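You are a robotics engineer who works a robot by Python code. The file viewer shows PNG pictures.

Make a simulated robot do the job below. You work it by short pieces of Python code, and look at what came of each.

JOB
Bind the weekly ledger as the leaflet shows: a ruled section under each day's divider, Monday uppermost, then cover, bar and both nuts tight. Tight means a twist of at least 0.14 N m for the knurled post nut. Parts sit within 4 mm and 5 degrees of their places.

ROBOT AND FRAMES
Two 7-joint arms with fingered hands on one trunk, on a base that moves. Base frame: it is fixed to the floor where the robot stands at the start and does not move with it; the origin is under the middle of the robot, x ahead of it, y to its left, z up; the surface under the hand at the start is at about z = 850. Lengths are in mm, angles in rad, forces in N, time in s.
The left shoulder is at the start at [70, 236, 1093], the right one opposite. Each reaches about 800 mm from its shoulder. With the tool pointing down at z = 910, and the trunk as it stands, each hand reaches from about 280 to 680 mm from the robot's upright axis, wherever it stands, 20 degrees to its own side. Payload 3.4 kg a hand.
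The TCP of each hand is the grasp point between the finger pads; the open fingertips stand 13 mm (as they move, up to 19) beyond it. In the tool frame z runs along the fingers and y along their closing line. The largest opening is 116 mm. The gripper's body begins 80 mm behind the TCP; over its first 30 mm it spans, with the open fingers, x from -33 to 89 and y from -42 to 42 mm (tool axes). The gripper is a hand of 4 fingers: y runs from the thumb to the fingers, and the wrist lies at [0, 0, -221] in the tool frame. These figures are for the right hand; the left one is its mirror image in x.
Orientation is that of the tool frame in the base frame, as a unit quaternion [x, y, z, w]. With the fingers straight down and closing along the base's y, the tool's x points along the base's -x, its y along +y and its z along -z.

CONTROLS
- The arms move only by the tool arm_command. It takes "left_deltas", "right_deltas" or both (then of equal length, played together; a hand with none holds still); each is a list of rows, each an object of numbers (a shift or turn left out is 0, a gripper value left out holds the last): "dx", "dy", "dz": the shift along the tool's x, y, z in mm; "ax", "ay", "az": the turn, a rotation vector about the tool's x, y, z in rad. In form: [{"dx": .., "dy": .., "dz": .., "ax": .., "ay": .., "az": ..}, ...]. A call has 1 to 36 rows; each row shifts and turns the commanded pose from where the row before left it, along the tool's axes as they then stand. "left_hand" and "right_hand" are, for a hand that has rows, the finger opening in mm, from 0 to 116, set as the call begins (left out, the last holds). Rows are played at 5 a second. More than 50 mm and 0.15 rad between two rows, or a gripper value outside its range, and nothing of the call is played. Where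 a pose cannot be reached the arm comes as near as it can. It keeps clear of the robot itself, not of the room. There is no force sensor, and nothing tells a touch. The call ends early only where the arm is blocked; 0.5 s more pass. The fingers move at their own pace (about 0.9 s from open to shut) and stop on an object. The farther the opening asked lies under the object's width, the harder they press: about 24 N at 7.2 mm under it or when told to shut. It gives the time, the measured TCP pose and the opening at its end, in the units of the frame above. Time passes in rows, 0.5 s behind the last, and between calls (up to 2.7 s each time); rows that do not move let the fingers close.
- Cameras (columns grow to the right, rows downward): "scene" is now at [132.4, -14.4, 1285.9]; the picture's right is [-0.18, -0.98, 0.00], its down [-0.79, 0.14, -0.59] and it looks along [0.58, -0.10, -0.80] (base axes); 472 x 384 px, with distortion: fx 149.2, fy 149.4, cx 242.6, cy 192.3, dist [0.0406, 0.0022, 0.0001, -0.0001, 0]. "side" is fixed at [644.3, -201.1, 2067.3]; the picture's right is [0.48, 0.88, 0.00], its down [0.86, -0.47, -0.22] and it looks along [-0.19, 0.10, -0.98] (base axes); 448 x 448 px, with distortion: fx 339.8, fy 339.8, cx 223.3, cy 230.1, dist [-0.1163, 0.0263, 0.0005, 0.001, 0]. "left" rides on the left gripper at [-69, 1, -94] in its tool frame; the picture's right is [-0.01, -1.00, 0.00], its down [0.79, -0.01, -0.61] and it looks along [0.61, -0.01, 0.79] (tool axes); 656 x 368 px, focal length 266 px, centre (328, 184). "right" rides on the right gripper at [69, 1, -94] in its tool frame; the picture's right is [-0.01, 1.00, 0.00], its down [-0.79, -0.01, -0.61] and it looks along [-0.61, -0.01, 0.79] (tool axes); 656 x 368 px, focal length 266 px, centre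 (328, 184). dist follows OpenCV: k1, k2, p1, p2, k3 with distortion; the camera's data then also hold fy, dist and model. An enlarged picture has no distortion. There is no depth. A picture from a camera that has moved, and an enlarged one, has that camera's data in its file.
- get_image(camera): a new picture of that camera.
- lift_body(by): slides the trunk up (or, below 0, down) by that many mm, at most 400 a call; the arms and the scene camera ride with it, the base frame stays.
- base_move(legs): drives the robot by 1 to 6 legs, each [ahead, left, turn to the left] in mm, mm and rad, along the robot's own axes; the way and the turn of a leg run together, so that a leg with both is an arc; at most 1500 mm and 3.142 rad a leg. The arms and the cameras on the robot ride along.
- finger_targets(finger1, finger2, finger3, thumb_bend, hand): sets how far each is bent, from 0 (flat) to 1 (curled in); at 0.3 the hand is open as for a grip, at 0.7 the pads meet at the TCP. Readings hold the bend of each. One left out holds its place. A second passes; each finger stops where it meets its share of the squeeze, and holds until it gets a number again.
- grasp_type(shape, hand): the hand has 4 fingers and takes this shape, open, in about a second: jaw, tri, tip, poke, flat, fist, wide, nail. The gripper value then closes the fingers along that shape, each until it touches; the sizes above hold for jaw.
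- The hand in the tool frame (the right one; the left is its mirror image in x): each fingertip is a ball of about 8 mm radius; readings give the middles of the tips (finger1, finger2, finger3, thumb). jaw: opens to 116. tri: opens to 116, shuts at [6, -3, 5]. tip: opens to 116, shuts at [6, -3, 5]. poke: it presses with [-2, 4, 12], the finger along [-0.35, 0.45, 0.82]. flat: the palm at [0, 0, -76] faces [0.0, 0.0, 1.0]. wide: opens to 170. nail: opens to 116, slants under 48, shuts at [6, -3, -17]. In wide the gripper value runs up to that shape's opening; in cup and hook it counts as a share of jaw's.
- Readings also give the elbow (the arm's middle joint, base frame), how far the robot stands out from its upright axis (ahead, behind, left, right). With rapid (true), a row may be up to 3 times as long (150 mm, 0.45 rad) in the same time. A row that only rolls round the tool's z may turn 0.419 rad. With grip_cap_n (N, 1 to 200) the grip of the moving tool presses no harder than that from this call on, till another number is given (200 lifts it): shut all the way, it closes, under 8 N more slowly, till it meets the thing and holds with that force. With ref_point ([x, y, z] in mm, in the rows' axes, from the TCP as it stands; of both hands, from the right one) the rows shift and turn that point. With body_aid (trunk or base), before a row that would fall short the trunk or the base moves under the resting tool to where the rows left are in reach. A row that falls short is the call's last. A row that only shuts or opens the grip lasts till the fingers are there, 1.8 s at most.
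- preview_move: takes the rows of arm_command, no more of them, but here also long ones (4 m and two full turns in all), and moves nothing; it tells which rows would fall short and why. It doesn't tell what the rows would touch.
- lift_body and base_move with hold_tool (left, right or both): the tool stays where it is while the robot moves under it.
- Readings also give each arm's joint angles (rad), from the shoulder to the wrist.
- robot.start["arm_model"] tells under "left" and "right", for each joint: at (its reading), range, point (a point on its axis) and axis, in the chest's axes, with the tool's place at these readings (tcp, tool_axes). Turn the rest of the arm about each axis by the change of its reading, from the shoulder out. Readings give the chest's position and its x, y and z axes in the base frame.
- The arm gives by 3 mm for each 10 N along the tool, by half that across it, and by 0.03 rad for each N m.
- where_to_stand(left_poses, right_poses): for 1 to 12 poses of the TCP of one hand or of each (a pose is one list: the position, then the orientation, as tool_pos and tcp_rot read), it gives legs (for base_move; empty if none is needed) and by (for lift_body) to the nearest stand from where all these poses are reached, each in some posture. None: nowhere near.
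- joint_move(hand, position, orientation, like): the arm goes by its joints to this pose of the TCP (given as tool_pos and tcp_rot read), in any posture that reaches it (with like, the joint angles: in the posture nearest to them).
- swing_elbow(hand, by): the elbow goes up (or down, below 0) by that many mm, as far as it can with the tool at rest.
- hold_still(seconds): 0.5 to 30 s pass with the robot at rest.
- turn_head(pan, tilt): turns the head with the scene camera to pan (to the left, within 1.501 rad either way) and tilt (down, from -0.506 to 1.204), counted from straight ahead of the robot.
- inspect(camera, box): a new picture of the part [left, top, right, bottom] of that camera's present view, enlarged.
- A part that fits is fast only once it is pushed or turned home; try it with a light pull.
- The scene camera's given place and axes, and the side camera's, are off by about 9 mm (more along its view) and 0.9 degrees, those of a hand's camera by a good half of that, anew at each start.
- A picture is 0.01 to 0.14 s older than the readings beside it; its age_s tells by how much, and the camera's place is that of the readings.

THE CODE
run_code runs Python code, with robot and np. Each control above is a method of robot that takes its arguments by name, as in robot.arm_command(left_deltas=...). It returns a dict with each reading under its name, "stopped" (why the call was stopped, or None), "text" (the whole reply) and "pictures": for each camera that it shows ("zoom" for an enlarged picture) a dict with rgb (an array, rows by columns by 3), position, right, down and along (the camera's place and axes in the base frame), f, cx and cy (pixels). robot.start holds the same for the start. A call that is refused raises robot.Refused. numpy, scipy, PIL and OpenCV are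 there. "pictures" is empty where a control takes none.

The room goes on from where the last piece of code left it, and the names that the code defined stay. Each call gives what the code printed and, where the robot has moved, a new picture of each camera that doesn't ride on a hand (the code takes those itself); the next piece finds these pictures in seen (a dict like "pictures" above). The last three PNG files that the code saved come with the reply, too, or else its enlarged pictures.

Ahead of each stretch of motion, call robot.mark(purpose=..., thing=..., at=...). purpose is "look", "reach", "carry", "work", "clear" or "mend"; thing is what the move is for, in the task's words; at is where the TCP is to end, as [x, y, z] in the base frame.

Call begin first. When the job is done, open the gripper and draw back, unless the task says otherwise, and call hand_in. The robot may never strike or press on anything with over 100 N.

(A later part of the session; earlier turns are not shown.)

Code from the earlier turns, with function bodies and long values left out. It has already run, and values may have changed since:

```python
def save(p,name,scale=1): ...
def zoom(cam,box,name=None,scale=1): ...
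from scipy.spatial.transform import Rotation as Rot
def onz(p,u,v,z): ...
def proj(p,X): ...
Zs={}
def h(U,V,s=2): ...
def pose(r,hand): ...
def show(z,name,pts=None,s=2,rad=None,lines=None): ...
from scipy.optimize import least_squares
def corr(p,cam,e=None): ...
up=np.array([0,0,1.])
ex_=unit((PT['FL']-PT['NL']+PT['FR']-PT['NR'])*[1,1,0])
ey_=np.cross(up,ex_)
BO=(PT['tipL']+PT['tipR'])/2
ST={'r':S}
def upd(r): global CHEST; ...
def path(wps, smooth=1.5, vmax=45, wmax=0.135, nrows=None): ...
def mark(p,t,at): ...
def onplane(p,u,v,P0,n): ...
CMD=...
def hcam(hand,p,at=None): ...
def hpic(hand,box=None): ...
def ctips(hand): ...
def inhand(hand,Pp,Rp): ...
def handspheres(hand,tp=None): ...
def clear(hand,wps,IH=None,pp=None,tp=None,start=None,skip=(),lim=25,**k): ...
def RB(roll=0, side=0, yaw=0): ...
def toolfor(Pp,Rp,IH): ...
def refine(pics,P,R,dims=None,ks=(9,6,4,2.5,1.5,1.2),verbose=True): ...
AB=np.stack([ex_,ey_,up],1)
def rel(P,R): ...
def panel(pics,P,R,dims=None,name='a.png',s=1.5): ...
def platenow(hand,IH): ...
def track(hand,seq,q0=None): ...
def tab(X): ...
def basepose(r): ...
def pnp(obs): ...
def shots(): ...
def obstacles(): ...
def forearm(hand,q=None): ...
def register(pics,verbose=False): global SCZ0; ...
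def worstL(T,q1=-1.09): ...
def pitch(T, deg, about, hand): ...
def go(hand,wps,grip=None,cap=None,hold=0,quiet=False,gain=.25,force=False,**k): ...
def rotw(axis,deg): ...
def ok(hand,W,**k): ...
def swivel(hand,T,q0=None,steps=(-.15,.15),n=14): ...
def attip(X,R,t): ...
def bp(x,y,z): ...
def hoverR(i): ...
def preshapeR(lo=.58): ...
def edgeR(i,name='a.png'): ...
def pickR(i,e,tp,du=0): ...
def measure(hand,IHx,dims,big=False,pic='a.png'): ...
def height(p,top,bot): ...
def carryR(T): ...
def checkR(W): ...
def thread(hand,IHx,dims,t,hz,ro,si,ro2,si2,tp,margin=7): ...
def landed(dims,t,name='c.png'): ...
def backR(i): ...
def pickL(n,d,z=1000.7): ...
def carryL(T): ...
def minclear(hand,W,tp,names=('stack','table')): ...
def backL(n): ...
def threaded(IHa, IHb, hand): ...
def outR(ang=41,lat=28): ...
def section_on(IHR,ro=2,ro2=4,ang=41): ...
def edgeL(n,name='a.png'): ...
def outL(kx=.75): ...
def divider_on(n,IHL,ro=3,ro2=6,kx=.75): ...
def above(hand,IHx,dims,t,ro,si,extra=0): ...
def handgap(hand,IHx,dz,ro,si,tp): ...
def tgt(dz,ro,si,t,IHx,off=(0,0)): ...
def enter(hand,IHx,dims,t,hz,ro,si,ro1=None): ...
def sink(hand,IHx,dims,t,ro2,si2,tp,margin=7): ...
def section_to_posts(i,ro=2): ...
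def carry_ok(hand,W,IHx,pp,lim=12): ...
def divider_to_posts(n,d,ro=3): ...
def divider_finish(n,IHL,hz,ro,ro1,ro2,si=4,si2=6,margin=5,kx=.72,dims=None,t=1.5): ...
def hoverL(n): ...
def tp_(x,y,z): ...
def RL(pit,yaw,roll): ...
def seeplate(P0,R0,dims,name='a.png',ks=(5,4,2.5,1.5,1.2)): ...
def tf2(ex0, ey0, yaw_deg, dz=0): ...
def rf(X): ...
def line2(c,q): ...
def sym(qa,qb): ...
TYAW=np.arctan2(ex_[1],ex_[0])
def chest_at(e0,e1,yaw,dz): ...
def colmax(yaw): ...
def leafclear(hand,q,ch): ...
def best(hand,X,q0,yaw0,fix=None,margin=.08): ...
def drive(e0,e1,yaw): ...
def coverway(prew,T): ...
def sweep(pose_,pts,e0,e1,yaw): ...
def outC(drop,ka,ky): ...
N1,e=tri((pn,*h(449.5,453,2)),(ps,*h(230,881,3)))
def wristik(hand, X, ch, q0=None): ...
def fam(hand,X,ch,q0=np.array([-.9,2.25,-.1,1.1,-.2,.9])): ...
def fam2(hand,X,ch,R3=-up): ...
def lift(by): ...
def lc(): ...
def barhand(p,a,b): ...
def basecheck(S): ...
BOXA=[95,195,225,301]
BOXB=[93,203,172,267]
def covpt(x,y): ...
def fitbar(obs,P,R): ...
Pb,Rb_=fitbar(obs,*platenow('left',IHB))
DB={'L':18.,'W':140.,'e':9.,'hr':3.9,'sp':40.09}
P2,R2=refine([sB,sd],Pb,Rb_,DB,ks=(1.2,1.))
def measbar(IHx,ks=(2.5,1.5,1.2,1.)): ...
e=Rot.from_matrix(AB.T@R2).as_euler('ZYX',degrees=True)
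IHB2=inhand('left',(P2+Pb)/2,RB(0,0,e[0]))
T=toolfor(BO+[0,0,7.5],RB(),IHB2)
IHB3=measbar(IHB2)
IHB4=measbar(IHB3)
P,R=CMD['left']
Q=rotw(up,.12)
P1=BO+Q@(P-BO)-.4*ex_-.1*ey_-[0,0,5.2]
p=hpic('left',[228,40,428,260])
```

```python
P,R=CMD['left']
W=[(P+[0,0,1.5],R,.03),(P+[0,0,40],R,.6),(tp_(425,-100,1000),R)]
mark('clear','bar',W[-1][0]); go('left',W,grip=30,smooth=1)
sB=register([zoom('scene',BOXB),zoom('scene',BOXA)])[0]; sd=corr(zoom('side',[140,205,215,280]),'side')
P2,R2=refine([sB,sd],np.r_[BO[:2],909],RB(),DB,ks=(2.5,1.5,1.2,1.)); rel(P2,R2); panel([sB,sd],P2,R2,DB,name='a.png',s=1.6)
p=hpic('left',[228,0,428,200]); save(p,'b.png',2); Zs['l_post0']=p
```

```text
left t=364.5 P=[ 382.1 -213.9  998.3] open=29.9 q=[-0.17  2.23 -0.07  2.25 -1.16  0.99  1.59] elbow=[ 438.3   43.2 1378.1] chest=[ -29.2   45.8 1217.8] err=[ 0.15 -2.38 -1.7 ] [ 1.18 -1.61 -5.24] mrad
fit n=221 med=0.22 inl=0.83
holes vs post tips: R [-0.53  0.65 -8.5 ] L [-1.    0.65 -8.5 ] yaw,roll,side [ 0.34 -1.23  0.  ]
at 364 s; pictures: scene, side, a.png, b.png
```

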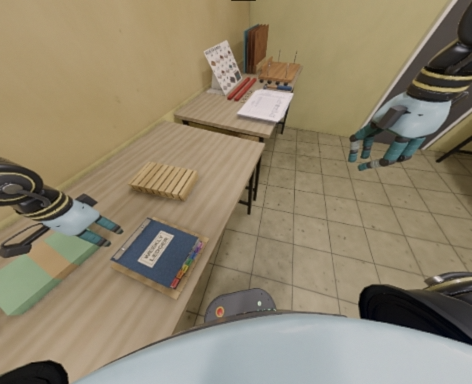

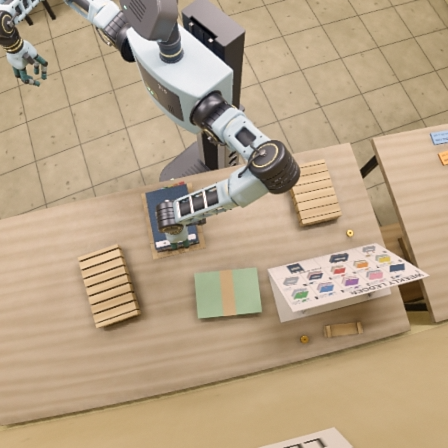

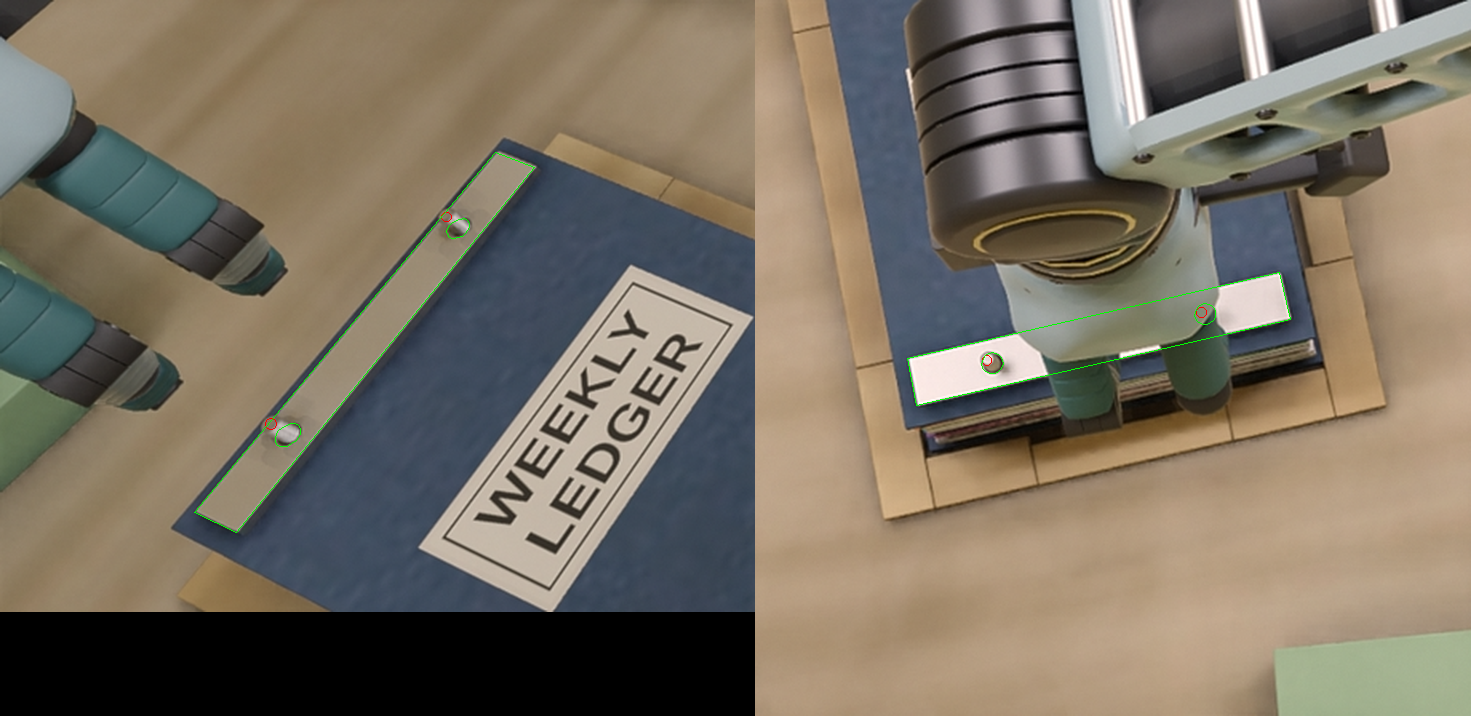

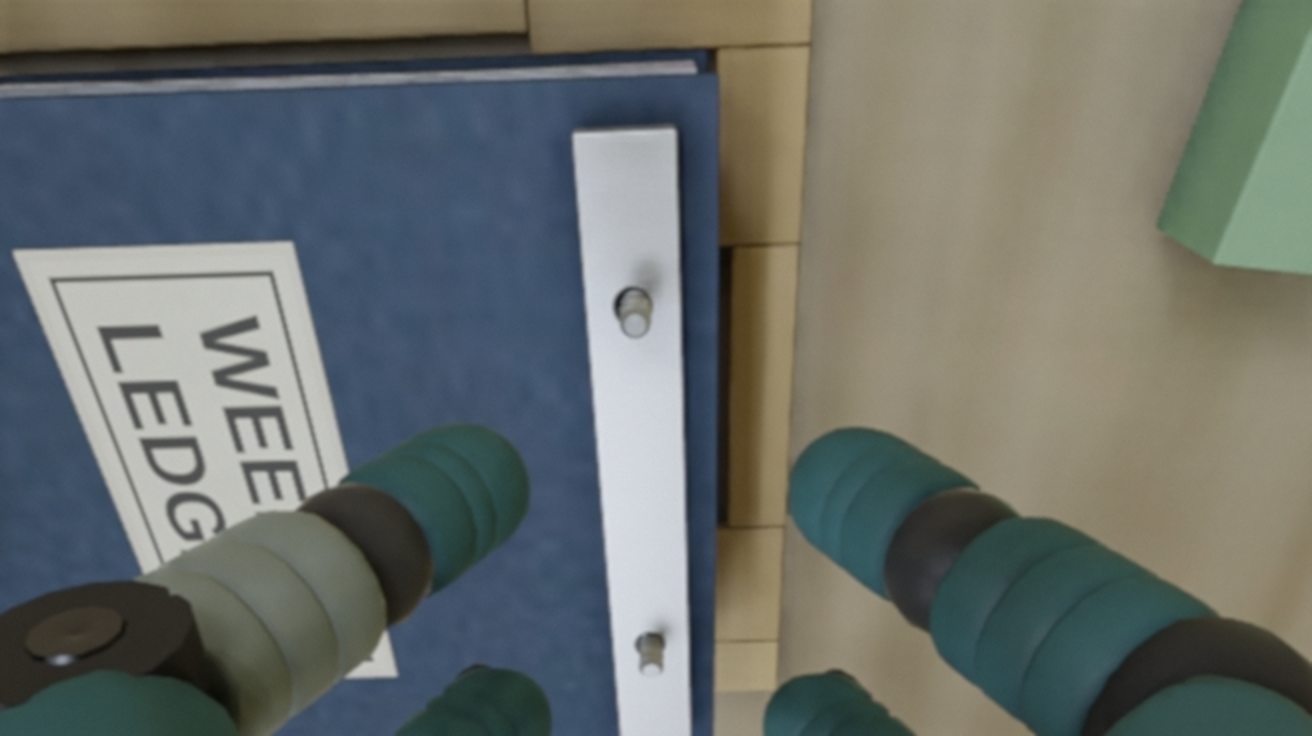

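```python
BARZ=909.6
B=obstacles(); c,A_,hs_=B['rackL']; print([tab(c+A_@(hs_*[a,b,1])).round(0) for a in (-1,1) for b in (-1,1)])
def Raz(az): # tool down, tool x at this azimuth from ex
    x=np.cos(np.radians(az))*ex_+np.sin(np.radians(az))*ey_; return np.stack([x,np.cross(-up,x),-up],1)
def at_stance(S):
    b0,R0=basepose(ST['r']); b=S[0]*ex_+S[1]*ey_; Rb=Rot.from_euler('z',np.radians(S[2])+TYAW).as_matrix(); Q=Rb@R0.T
    return lambda w:(Q@(w[0]-b0)+b,Q@w[1])
for S in [(0,90,-25),(-10,110,-30),(10,130,-35),(-20,140,-25),(20,160,-40)]:
    f=tf2(*S); g=at_stance(S); s0=g(CMD['left'])
    W=[f((tp_(500,430,1000),Raz(-10))),f((tp_(527,500,940),Raz(0))),f((tp_(527,500,866),Raz(0)))]
    q=track('left',path([CMD['left']]+W))
    print(S,tab(s0[0]).round(0),ok('left',W)[:80],q[-1]); basecheck(S)
```

```text
[array([235., 469., 906.]), array([463., 469., 906.]), array([234., 333., 906.]), array([462., 333., 906.])]
(0, 90, -25) [ 467.  239. 1000.] every row is in reach [-0.04  1.92 -0.78  1.6  -1.1   0.8   1.7 ]
column to table edge 156, base to leg frame 177
(-10, 110, -30) [ 468.  218. 1000.] every row is in reach [ 0.08  1.97 -0.98  1.63 -1.03  0.73  1.69]
column to table edge 156, base to leg frame 150
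(10, 130, -35) [ 496.  196. 1000.] every row is in reach [ 0.23  2.08 -1.25  1.78 -1.    0.61  1.69]
column to table edge 149, base to leg frame 125
(-20, 140, -25) [ 447.  289. 1000.] every row is in reach [-0.28  1.91 -0.48  1.63 -1.18  0.82  1.87]
column to table edge 156, base to leg frame 127
(20, 160, -40) [ 510.  183. 1000.] every row is in reach [ 0.34  2.16 -1.42  1.89 -1.03  0.54  1.75]
column to table edge 133, base to leg frame 91
at 364 s; pictures: scene, side
```

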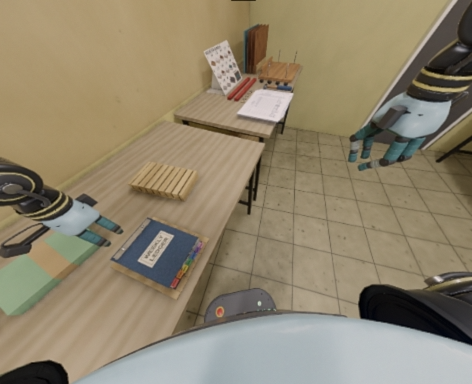

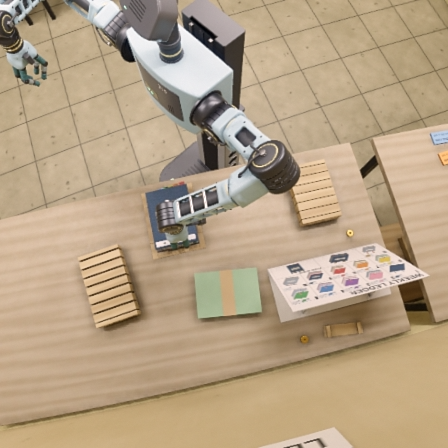

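```python
SN1=(-5,100,-27)
mark('reach','knurled post nut (front)',tp_(527,500,866))
r=upd(robot.grasp_type(shape='tri',hand='left')); print(r['left_opening'],r['left_fingertips'],r['left_bend'])
sweep(CMD['left'],handspheres('left')[:,:3],*SN1); sweep(CMD['right'],handspheres('right')[:,:3],*SN1)
r=drive(*SN1)
W=[(tp_(505,430,985),Raz(-10)),(tp_(524,497,925),Raz(0),.7)]
clear('left',W,lim=50)
go('left',W,grip=44)
print(ST['r']['left_fingertips'],ST['r']['left_bend'])
p=hpic('left'); show(p,'a.png',np.r_[[N1],ctips('left')],s=2,rad=8); Zs['l_n1']=p
```

```text
116.2 [[-18.9, 64.7, 5.3], [19.4, 65.2, 6.2], [18.9, -65.3, 5.0], [-17.4, -64.4, 5.4]] [0.31, 0.3, 0.31, 0.27]
{'rackL': 115, 'post-1': 107, 'post1': 85, 'stack': 90, 'leaflet': 105}
{}
leg [-12.84  72.19   0.56] stopped None now [ -2.75 100.11   0.  ] -27.5789751106132
left reading - carried [ 0.12 -1.84 -0.67] [ 2.86 -2.06 -0.06]
right reading - carried [ 0.04 -2.91 -1.43] [-1.34 -3.65 -0.74]
{('hand', 'rackL'): (36.1, 54)}
left t=370.9 P=[639.9 337.3 925.2] open=43.0 q=[ 0.13  2.11 -0.93  1.71 -0.98  0.83  1.66] elbow=[ 411.1  397.9 1336.4] chest=[  28.4   96.  1219.1] err=[0.75 1.05 0.2 ] [ 4.24  1.43 -2.35] mrad
[[-18.4, 29.9, 5.2], [18.5, 29.9, 5.2], [19.0, -29.8, 5.1], [-17.9, -29.3, 4.6]] [0.55, 0.55, 0.55, 0.55]
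at 371 s; pictures: scene, side, a.png
```

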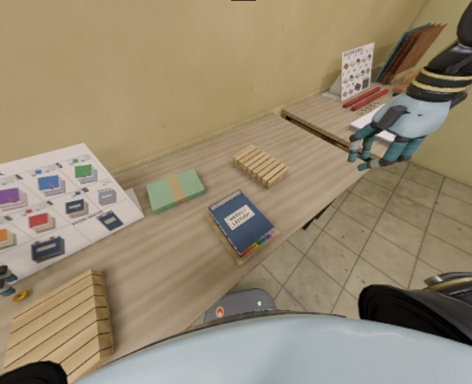

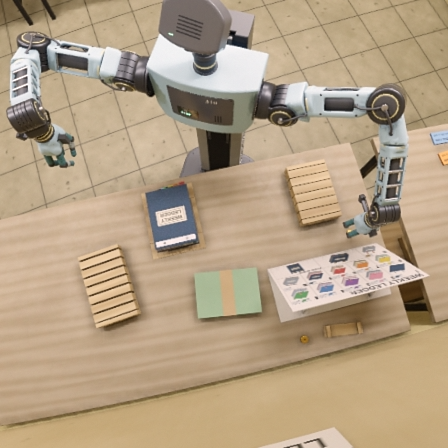

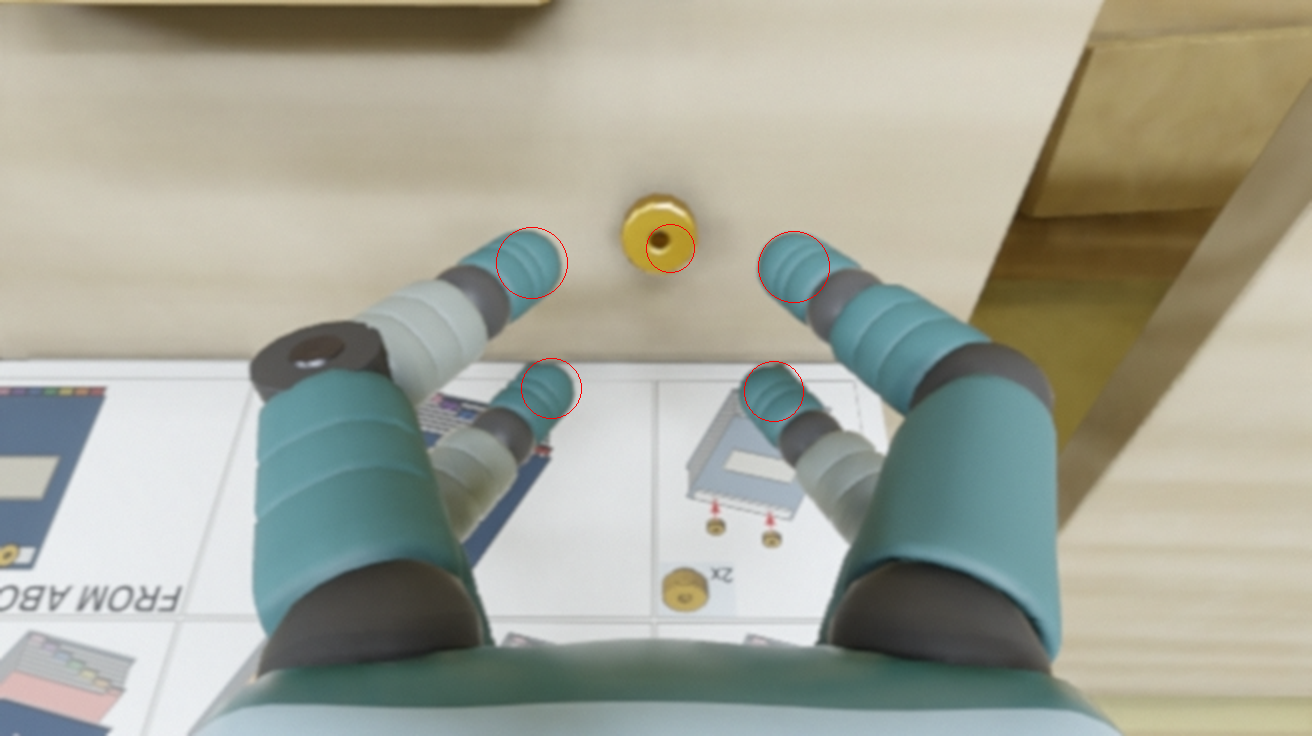

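```python
p=hpic('left',[235,80,425,160]); save(p,'a.png',2); Zs['l_n1z']=p
M=pose(ST['r'],'left'); print(((np.array(p['position'])-M[0])@M[1]), M[0]-CMD['left'][0])
```

```text
[ -72.9     2.31 -104.37] [0.56 0.78 0.15]
at 371 s; pictures: a.png
```

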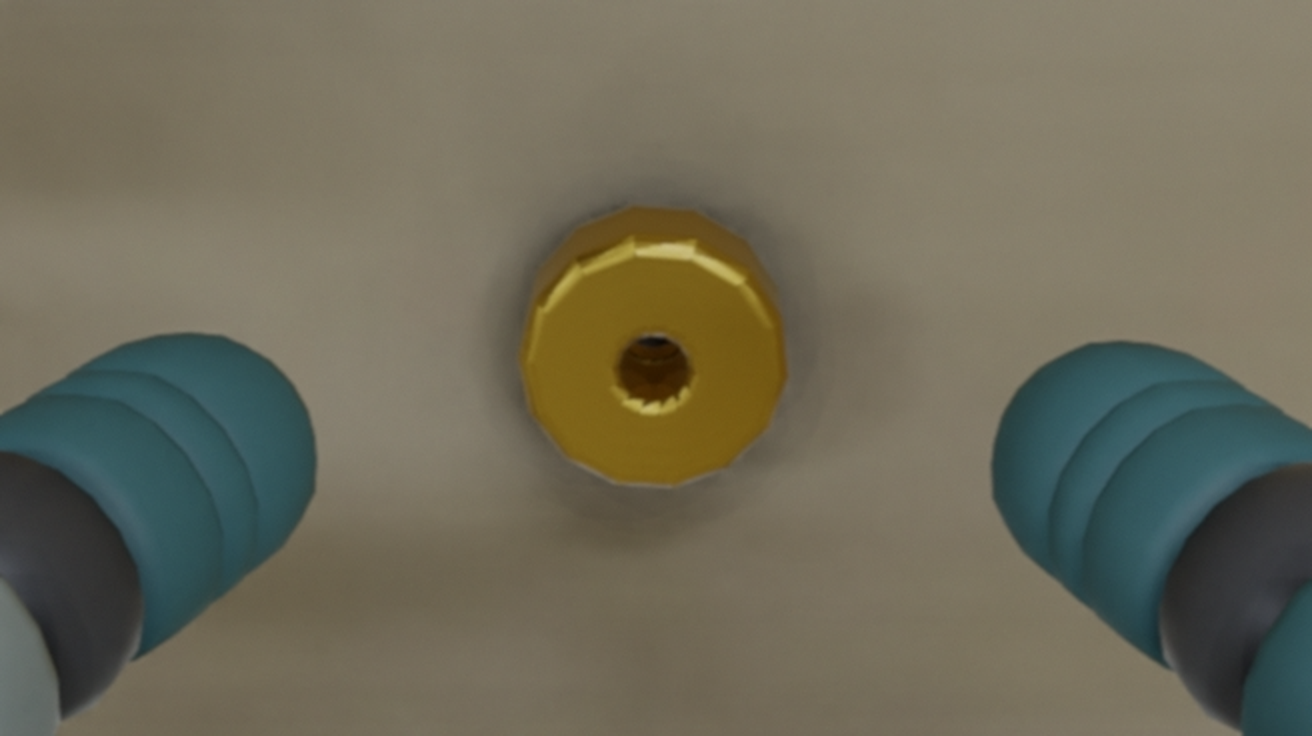

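```python
p=Zs['l_n1z']; P,R=CMD['left']
def tool_at(p,uv,zt):
    P,R=CMD['left']; return (onplane(p,*uv,P+zt*R[:,2],R[:,2])-P)@R
print(tool_at(p,h(194,455,2),5),tool_at(p,h(1114,464,2),5))
n=onz(p,*h(654,373,2),864); print(tab(n),(n-P)@R,'dia',np.linalg.norm(onz(p,*h(521,357,2),863)-onz(p,*h(788,378,2),863)))
PIN=np.array([-18.6,.3,5.])   # middle of the pinch in the tool frame
Rn=rotw(up,8.4)@R
Tg=attip(np.r_[n[:2],860.3],Rn,PIN)
W=[(Tg[0]+[0,0,22],Rn,.6),(*Tg,.25)]
clear('left',W,lim=40)
go('left',W,gain=0,grip=40)
print(ST['r']['left_fingertips'])
p=hpic('left',[235,80,425,187]); show(p,'a.png',[CMD['left'][0]+CMD['left'][1]@(PIN-[0,0,3.7])],s=2,rad=1); Zs['l_n1y']=p
s=corr(zoom('scene',[0,270,60,319]),'scene'); save(s,'b.png',2)
```

```text
[-17.81  31.25   5.  ] [-17.43 -29.15   5.  ]
[525.31 496.48 864.  ] [ 1.24  0.87 61.05] dia 25.88202370902063
{('hand', 'rackL'): (36.8, 0), ('hand', 'table'): (1.7, 59), ('hand', 'leaflet'): (8.9, 59)}
left t=372.4 P=[659.1 333.6 865. ] open=40.9 q=[-0.04  1.9  -0.8   1.55 -1.07  0.8   1.83] elbow=[ 436.2  395.8 1290.6] chest=[  28.6   96.1 1219.1] err=[ 0.34  0.29 -0.29] [ 1.13  1.36 -1.44] mrad
[[-19.5, 27.8, 4.8], [18.9, 27.6, 3.8], [19.5, -27.9, 5.0], [-17.3, -27.6, 4.4]]
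at 372 s; pictures: scene, side, a.png, b.png
```

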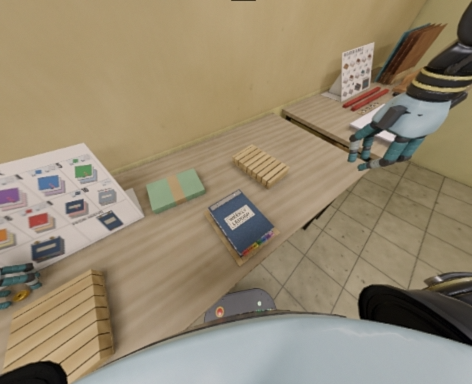

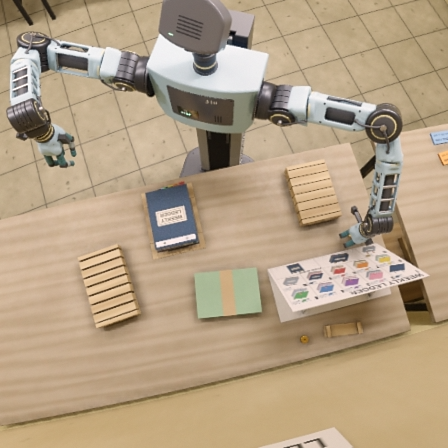

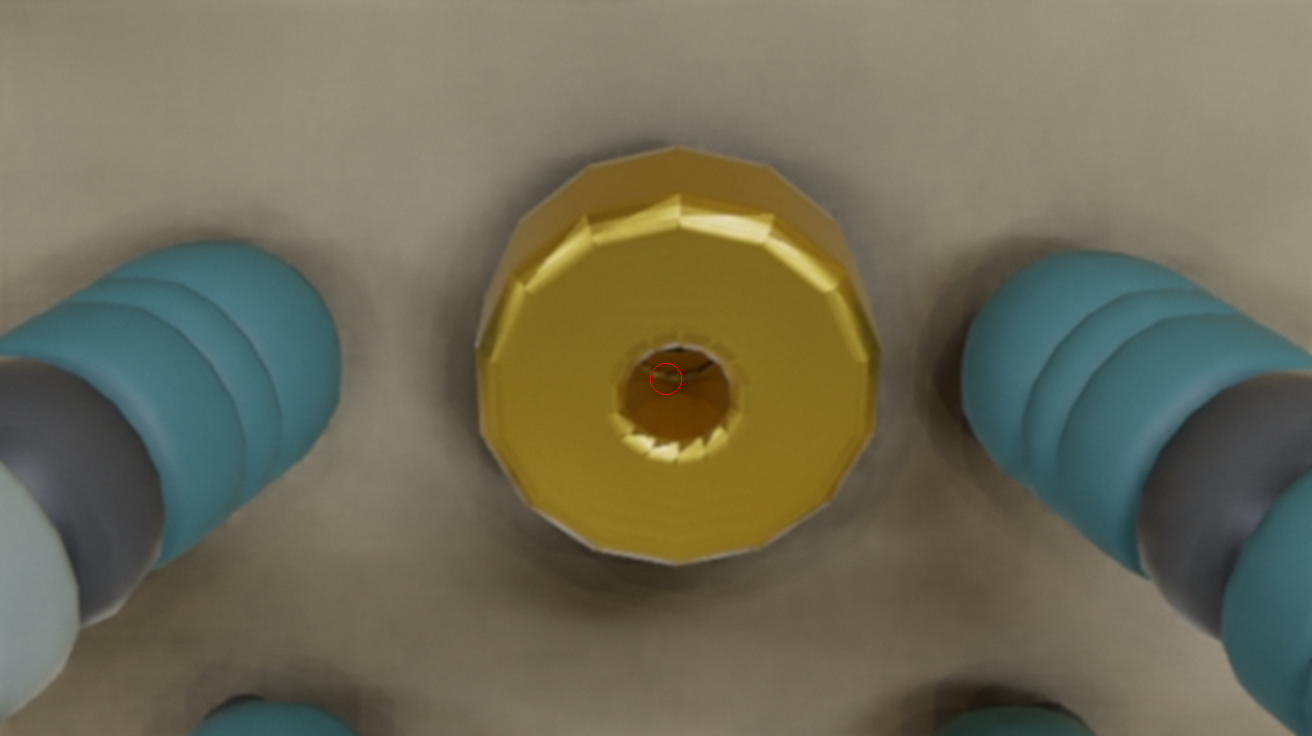

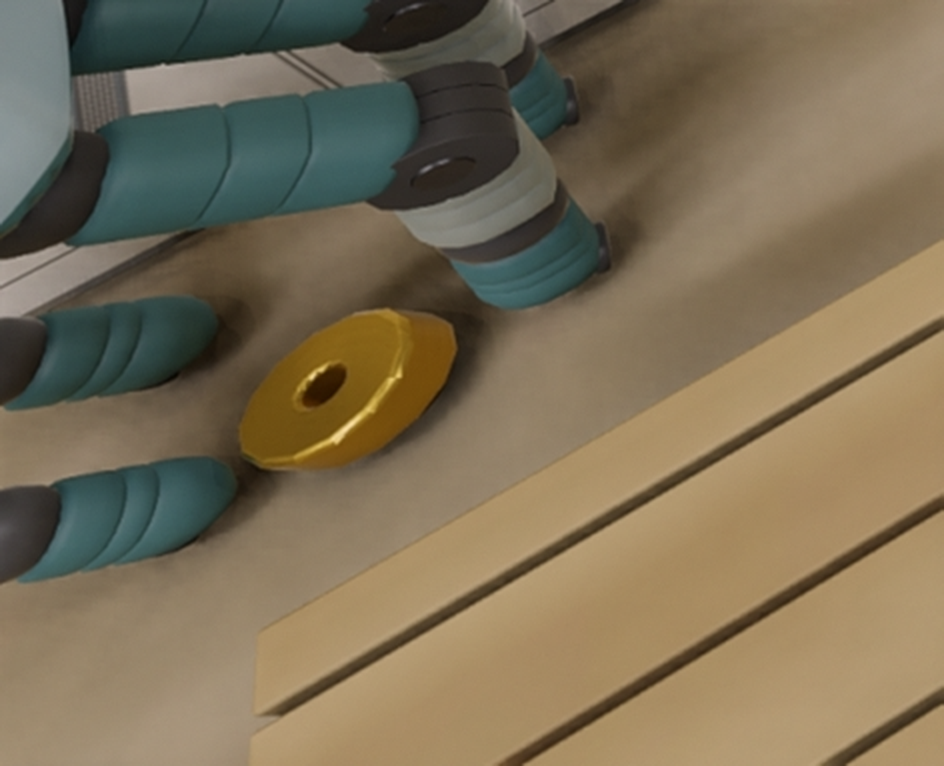

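```python
p=Zs['l_n1y']
for zt in (0,1.3,3): print(zt,tool_at(p,h(678,397,2),zt),np.linalg.norm(tool_at(p,h(478,390,2),zt+1)-tool_at(p,h(877,392,2),zt+1)))
r=upd(robot.arm_command(left_deltas=[{'dx':0.}],left_hand=0.,grip_cap_n=12)); print(r['left_opening'],r['left_fingertips'],r['left_bend'])
p=hpic('left',[235,80,425,187]); save(p,'a.png',1.5)
mark('carry','knurled post nut (front)',BO-40*ey_)
P,R=CMD['left']; go('left',[(P+[0,0,25],R,.2)],gain=0,smooth=1); print(ST['r']['left_opening'],ST['r']['left_fingertips'])
p=hpic('left',[235,80,425,187]); save(p,'b.png',2); Zs['l_n1h']=p
s=corr(zoom('scene',[0,255,60,304]),'scene'); save(s,'c.png',2)
```

```text
0 [-17.98  -0.45   0.  ] 25.568051623304658
1.3 [-17.3   -0.48   1.3 ] 25.88266077509568
3 [-16.42  -0.51   3.  ] 26.294072742822483
18.1 [[-19.0, 20.6, 5.5], [19.0, 13.6, 4.0], [18.7, -10.3, 4.3], [-17.7, -19.6, 5.0]] [0.62, 0.67, 0.69, 0.62]
left t=375.3 P=[659.2 332.9 887.8] open=0.4 q=[ 0.    1.97 -0.82  1.59 -1.03  0.82  1.82] elbow=[ 429.3  395.8 1305.4] chest=[  28.6   96.  1219.1] err=[ 0.44 -0.41 -2.49] [ 3.   -0.77 -1.44] mrad
0.4 [[-18.7, 8.9, 4.5], [18.6, 6.7, 5.9], [18.7, -5.4, 5.9], [-17.5, -11.3, 5.2]]
at 375 s; pictures: scene, side, a.png, b.png, c.png
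```

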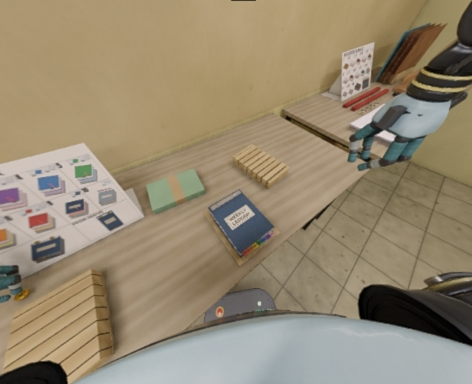

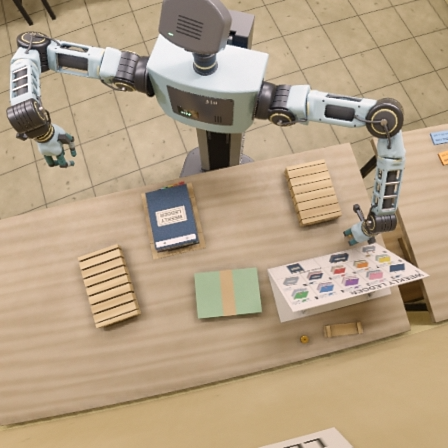

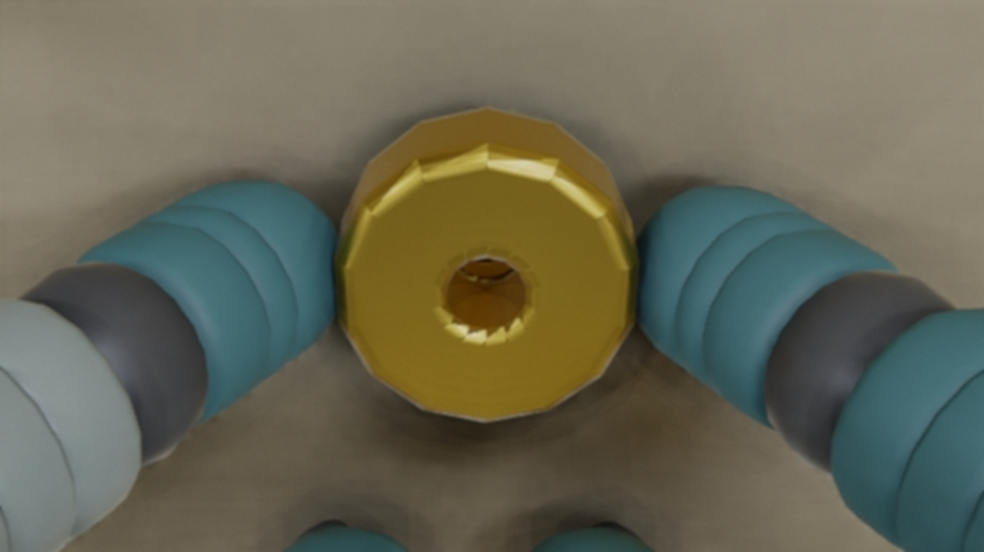

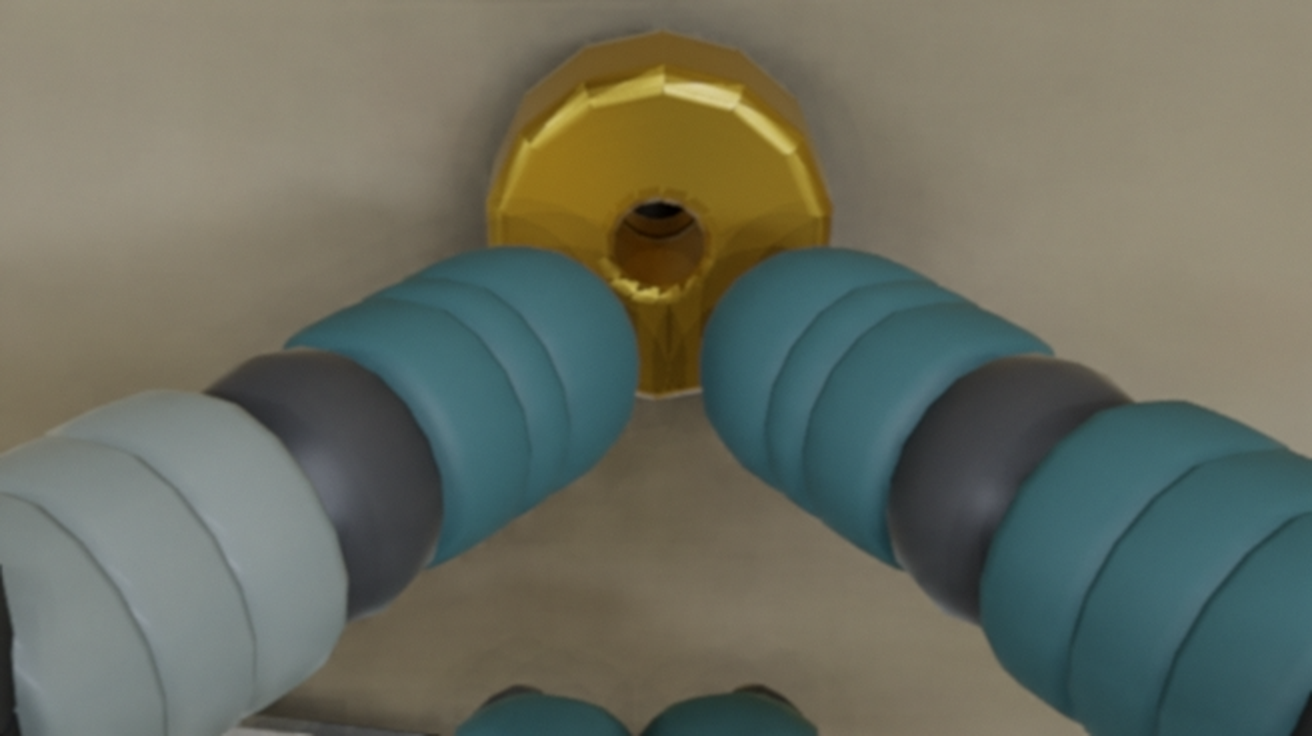

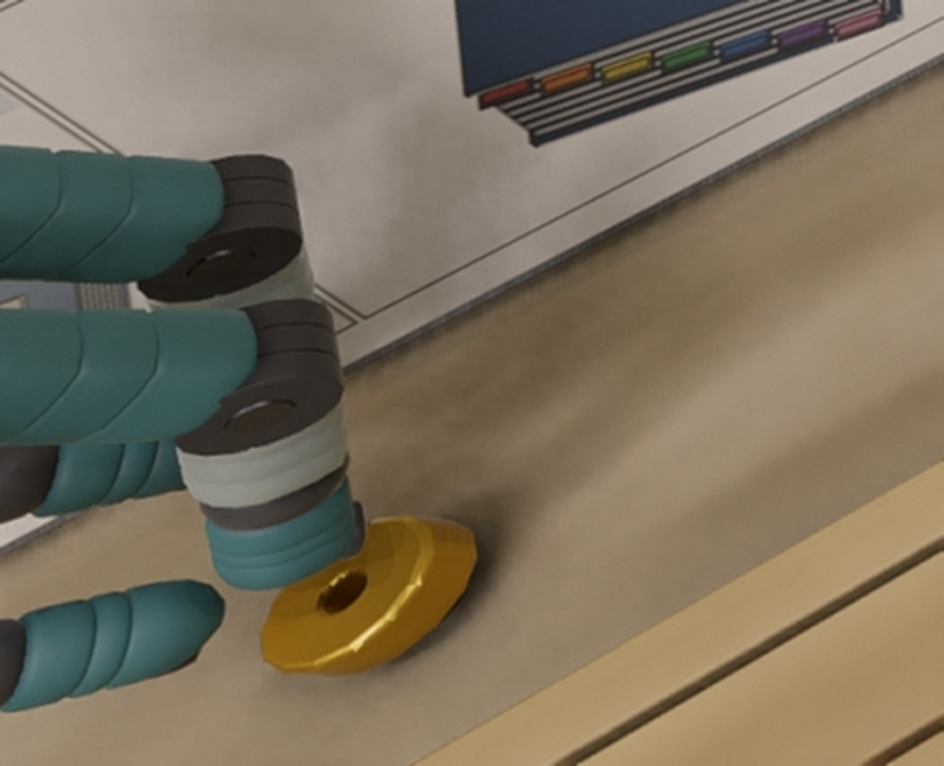

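```python
mark('mend','knurled post nut (front)',Tg[0])
P,R=CMD['left']
T2=(Tg[0]+Tg[1]@np.array([.2,-.5,0]),Tg[1])
go('left',[(P-[0,0,2],R,.03),(*T2,.25)],gain=0,smooth=1,grip=40,cap=200)
print(ST['r']['left_fingertips'])
p=hpic('left',[235,80,425,187]); save(p,'a.png',1.5)
```

```text
left t=377.4 P=[659.3 333.7 864. ] open=38.8 q=[-0.04  1.91 -0.8   1.55 -1.07  0.8   1.83] elbow=[ 437.9  398.5 1287.5] chest=[  28.7   96.1 1219.1] err=[ 0.28 -0.08 -1.29] [ 1.13  1.36 -1.44] mrad
[[-19.2, 27.8, 5.0], [19.7, 28.4, 5.6], [18.3, -28.0, 5.3], [-17.2, -28.0, 5.3]]
at 377 s; pictures: scene, side, a.png
```

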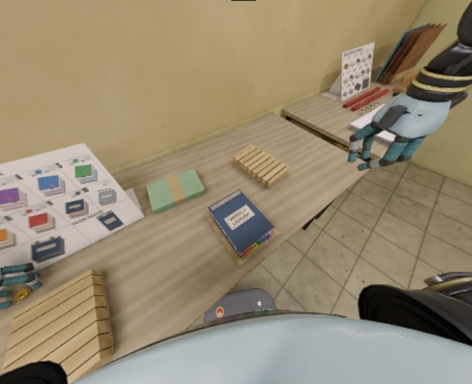

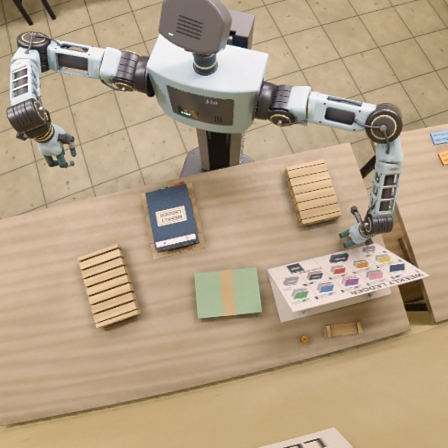

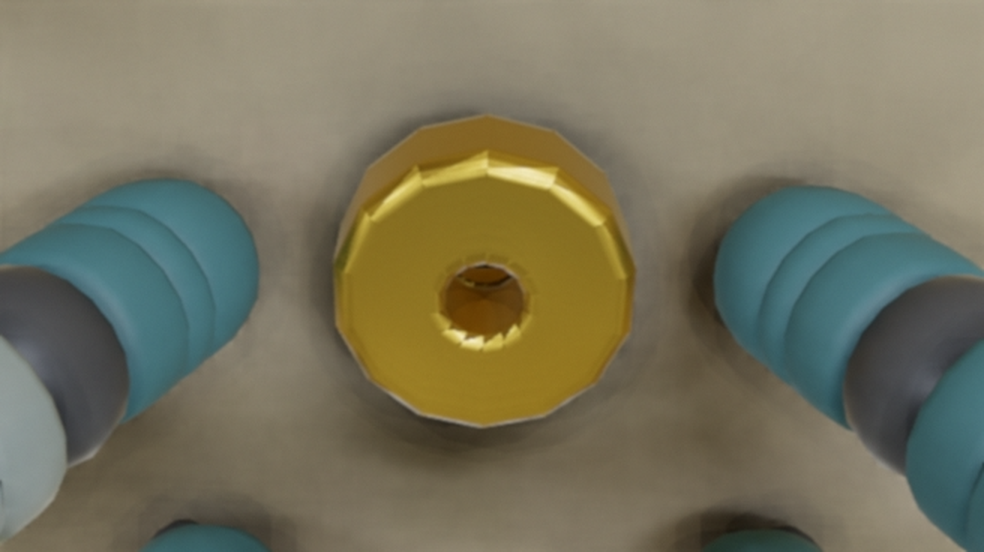

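```python
r=upd(robot.finger_targets(finger1=.72,thumb_bend=.72,hand='left')); print(r['text'][:330])
p=hpic('left',[235,80,425,187]); save(p,'a.png',2); Zs['l_n1g']=p
```

```text
time_s: 378.4
left_tool_pos: [657.7, 333.6, 866.0]
left_tcp_rot: [0.998, -0.066, -0.001, -0.002]
left_opening: 20.9
left_shape: fingers
left_bend: [0.58, 0.56, 0.56, 0.7]
left_fingertips: [[-19.0, 25.2, 6.7], [19.7, 28.4, 5.6], [18.3, -28.0, 5.3], [-17.8, -11.1, 7.3]]
left_joint angles: [-0.037, 1.911, -0.801, 1.552, -1.07, 0.80
at 378 s; pictures: scene, side, a.png
```

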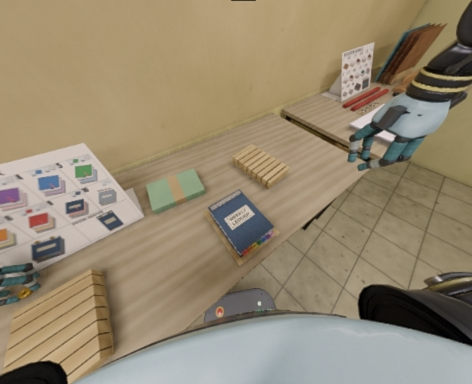

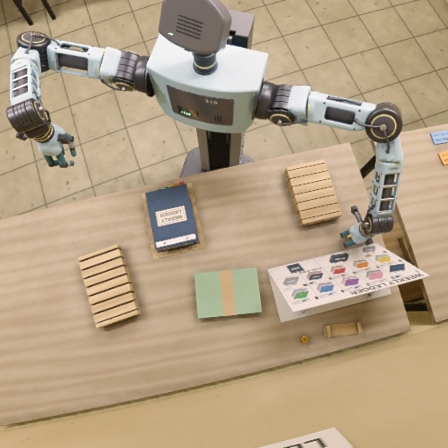

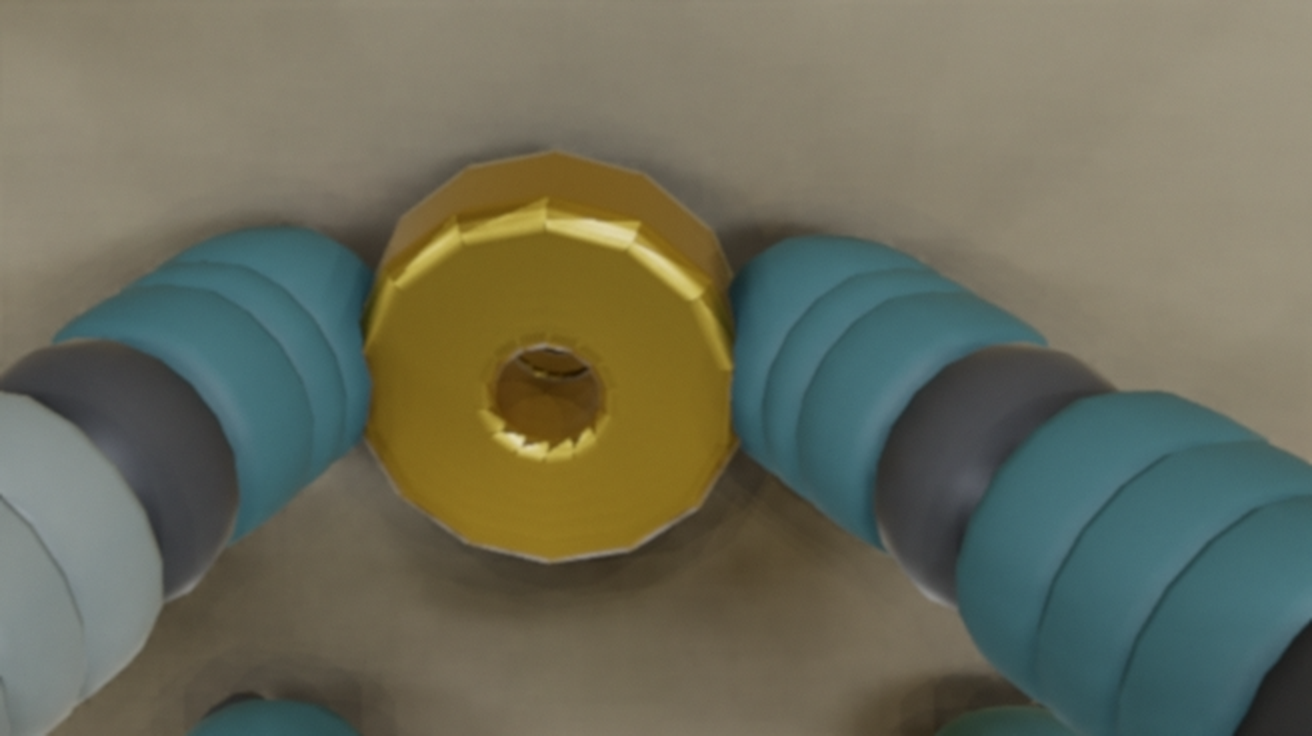

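```python
mark('carry','knurled post nut (front)',BO-40*ey_)
P,R=CMD['left']; go('left',[(P+[0,0,25],R,.2)],gain=0,smooth=1); print(ST['r']['left_opening'],ST['r']['left_fingertips'],ST['r']['left_bend'])
p=hpic('left',[235,80,425,187]); save(p,'b.png',2); Zs['l_n1h']=p
s=corr(zoom('scene',[0,255,60,304]),'scene'); save(s,'c.png',2); Zs['sc_n1h']=s
```

```text
left t=379.6 P=[658.5 332.9 889.8] open=21.2 q=[ 0.    1.98 -0.83  1.59 -1.02  0.82  1.82] elbow=[ 431.4  395.3 1306.9] chest=[  28.1   95.7 1217.5] err=[-0.52 -0.88 -0.49] [ 3.   -0.77 -1.44] mrad
21.2 [[-19.3, 24.6, 6.9], [19.7, 28.4, 5.6], [18.3, -28.0, 5.3], [-17.8, -11.1, 7.3]] [0.58, 0.56, 0.56, 0.7]
at 380 s; pictures: scene, side, b.png, c.png
```

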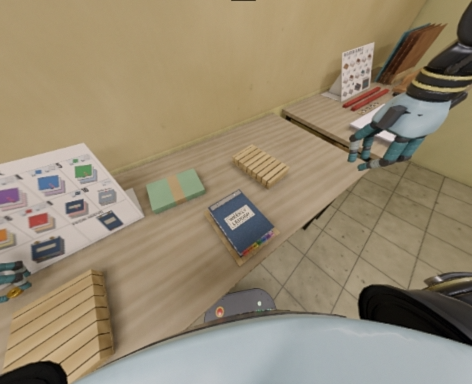

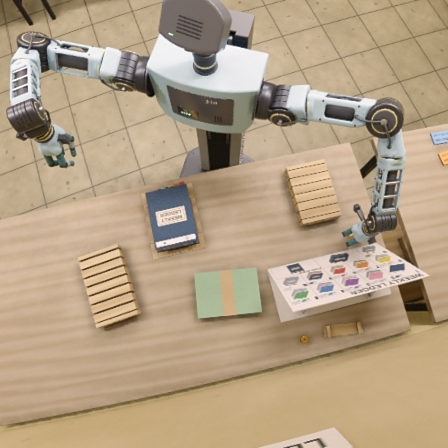

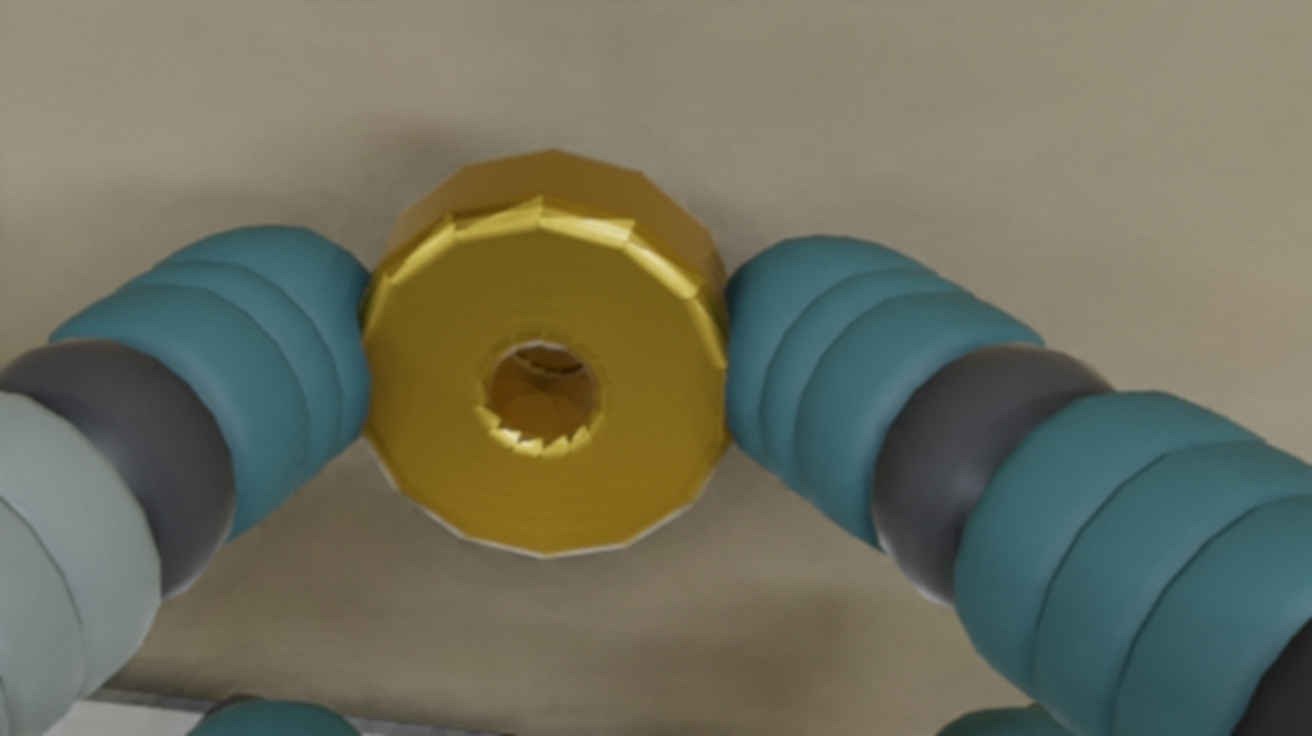

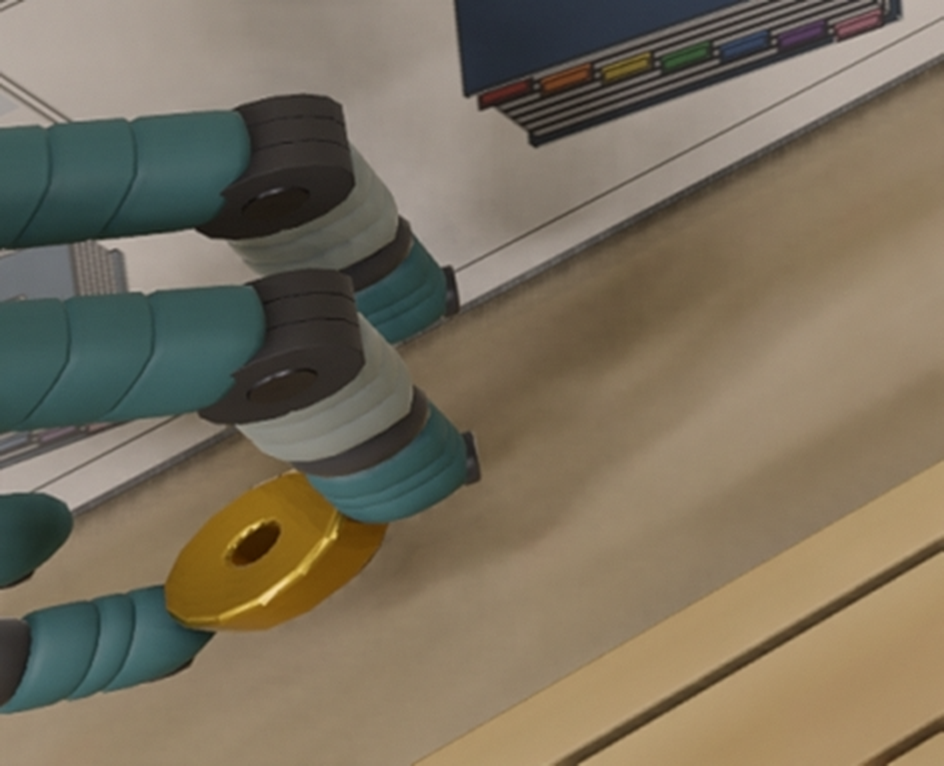

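```python
def toolcam(p): return hcam('left',p,at=(np.zeros(3),np.eye(3)))
def nutpts(items,dm,x):
    # items: (ring,index) ; index 0 toward the camera (-x), counting toward -y ; tool frame, z down
    Rr,Ri,c,H=dm; out=[]
    for ring,i in items:
        a=np.pi+i*2*np.pi/14; rad,z={'o':(Rr,c),'b':(Rr,H),'i':(Ri,0)}[ring]; out.append([rad*np.cos(a),rad*np.sin(a),z])
    return Rot.from_rotvec(x[3:6]).apply(out)+x[:3]
O1={('o',i):uv for i,uv in enumerate([(680,196),(776,216),(845,273),(880,352),(875,434),(833,501),(762,547),(678,565),(594,548),(524,502),(482,432),(477,347),(515,268),(585,214)])}
O1.update({('b',0):(678,147),('b',1):(768,166),('b',2):(833,217),('b',13):(590,166),('b',12):(520,218),('i',0):(680,229),('i',1):(768,245),('i',2):(832,292),('i',13):(594,246),('i',12):(525,292)})
pc=toolcam(Zs['l_n1y']); uv=np.array([h(*v,2) for v in O1.values()])
s=least_squares(lambda x:(proj(pc,nutpts(list(O1),x[4:8],np.r_[x[:2],1.3,0,0,x[2]]))-uv).ravel(),[-17,0,0,0,13,12,1,9]); print(s.x,np.std(s.fun)); NDM=s.x[4:8]
def fitnut(p,O,x0=(-18,5,1.3,0,0,0)):
    pc=toolcam(p); uv=np.array([h(*v,2) for v in O.values()])
    s=least_squares(lambda x:(proj(pc,nutpts(list(O),NDM,x))-uv).ravel(),x0,loss='soft_l1'); ax=Rot.from_rotvec(s.x[3:]).apply([0,0,1])
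    print('top centre',s.x[:3],'axis tilt x,y deg',np.degrees(ax[:2]),'spin',np.degrees(s.x[5]).round(1),'rms',np.std(s.fun).round(2)); return s.x,ax
fitnut(Zs['l_n1y'],O1)
O2={('o',0):(541,196),('o',1):(635,221),('o',4):(729,440),('o',5):(694,503),('o',6):(625,546),('o',7):(548,557),('o',8):(466,540),('o',9):(400,492),('o',13):(449,215),
    ('b',0):(553,149),('b',1):(640,172),('b',2):(706,225),('b',13):(464,167),('b',12):(398,218),('i',0):(539,227),('i',1):(627,249),('i',2):(690,296),('i',13):(455,241),('i',12):(392,285)}
NX,NA=fitnut(Zs['l_n1h'],O2)
```

```text
[-16.75  -0.53  -0.    26.2   13.33  12.11   1.81  10.21] 0.860284566395294
top centre [-16.75  -0.52   1.26] axis tilt x,y deg [-0.14 -0.26] spin -0.4 rms 0.86
top centre [-15.47   8.47   4.04] axis tilt x,y deg [ 0.39 -1.89] spin 1.0 rms 1.07
at 380 s; pictures: none, as the robot has not moved
```

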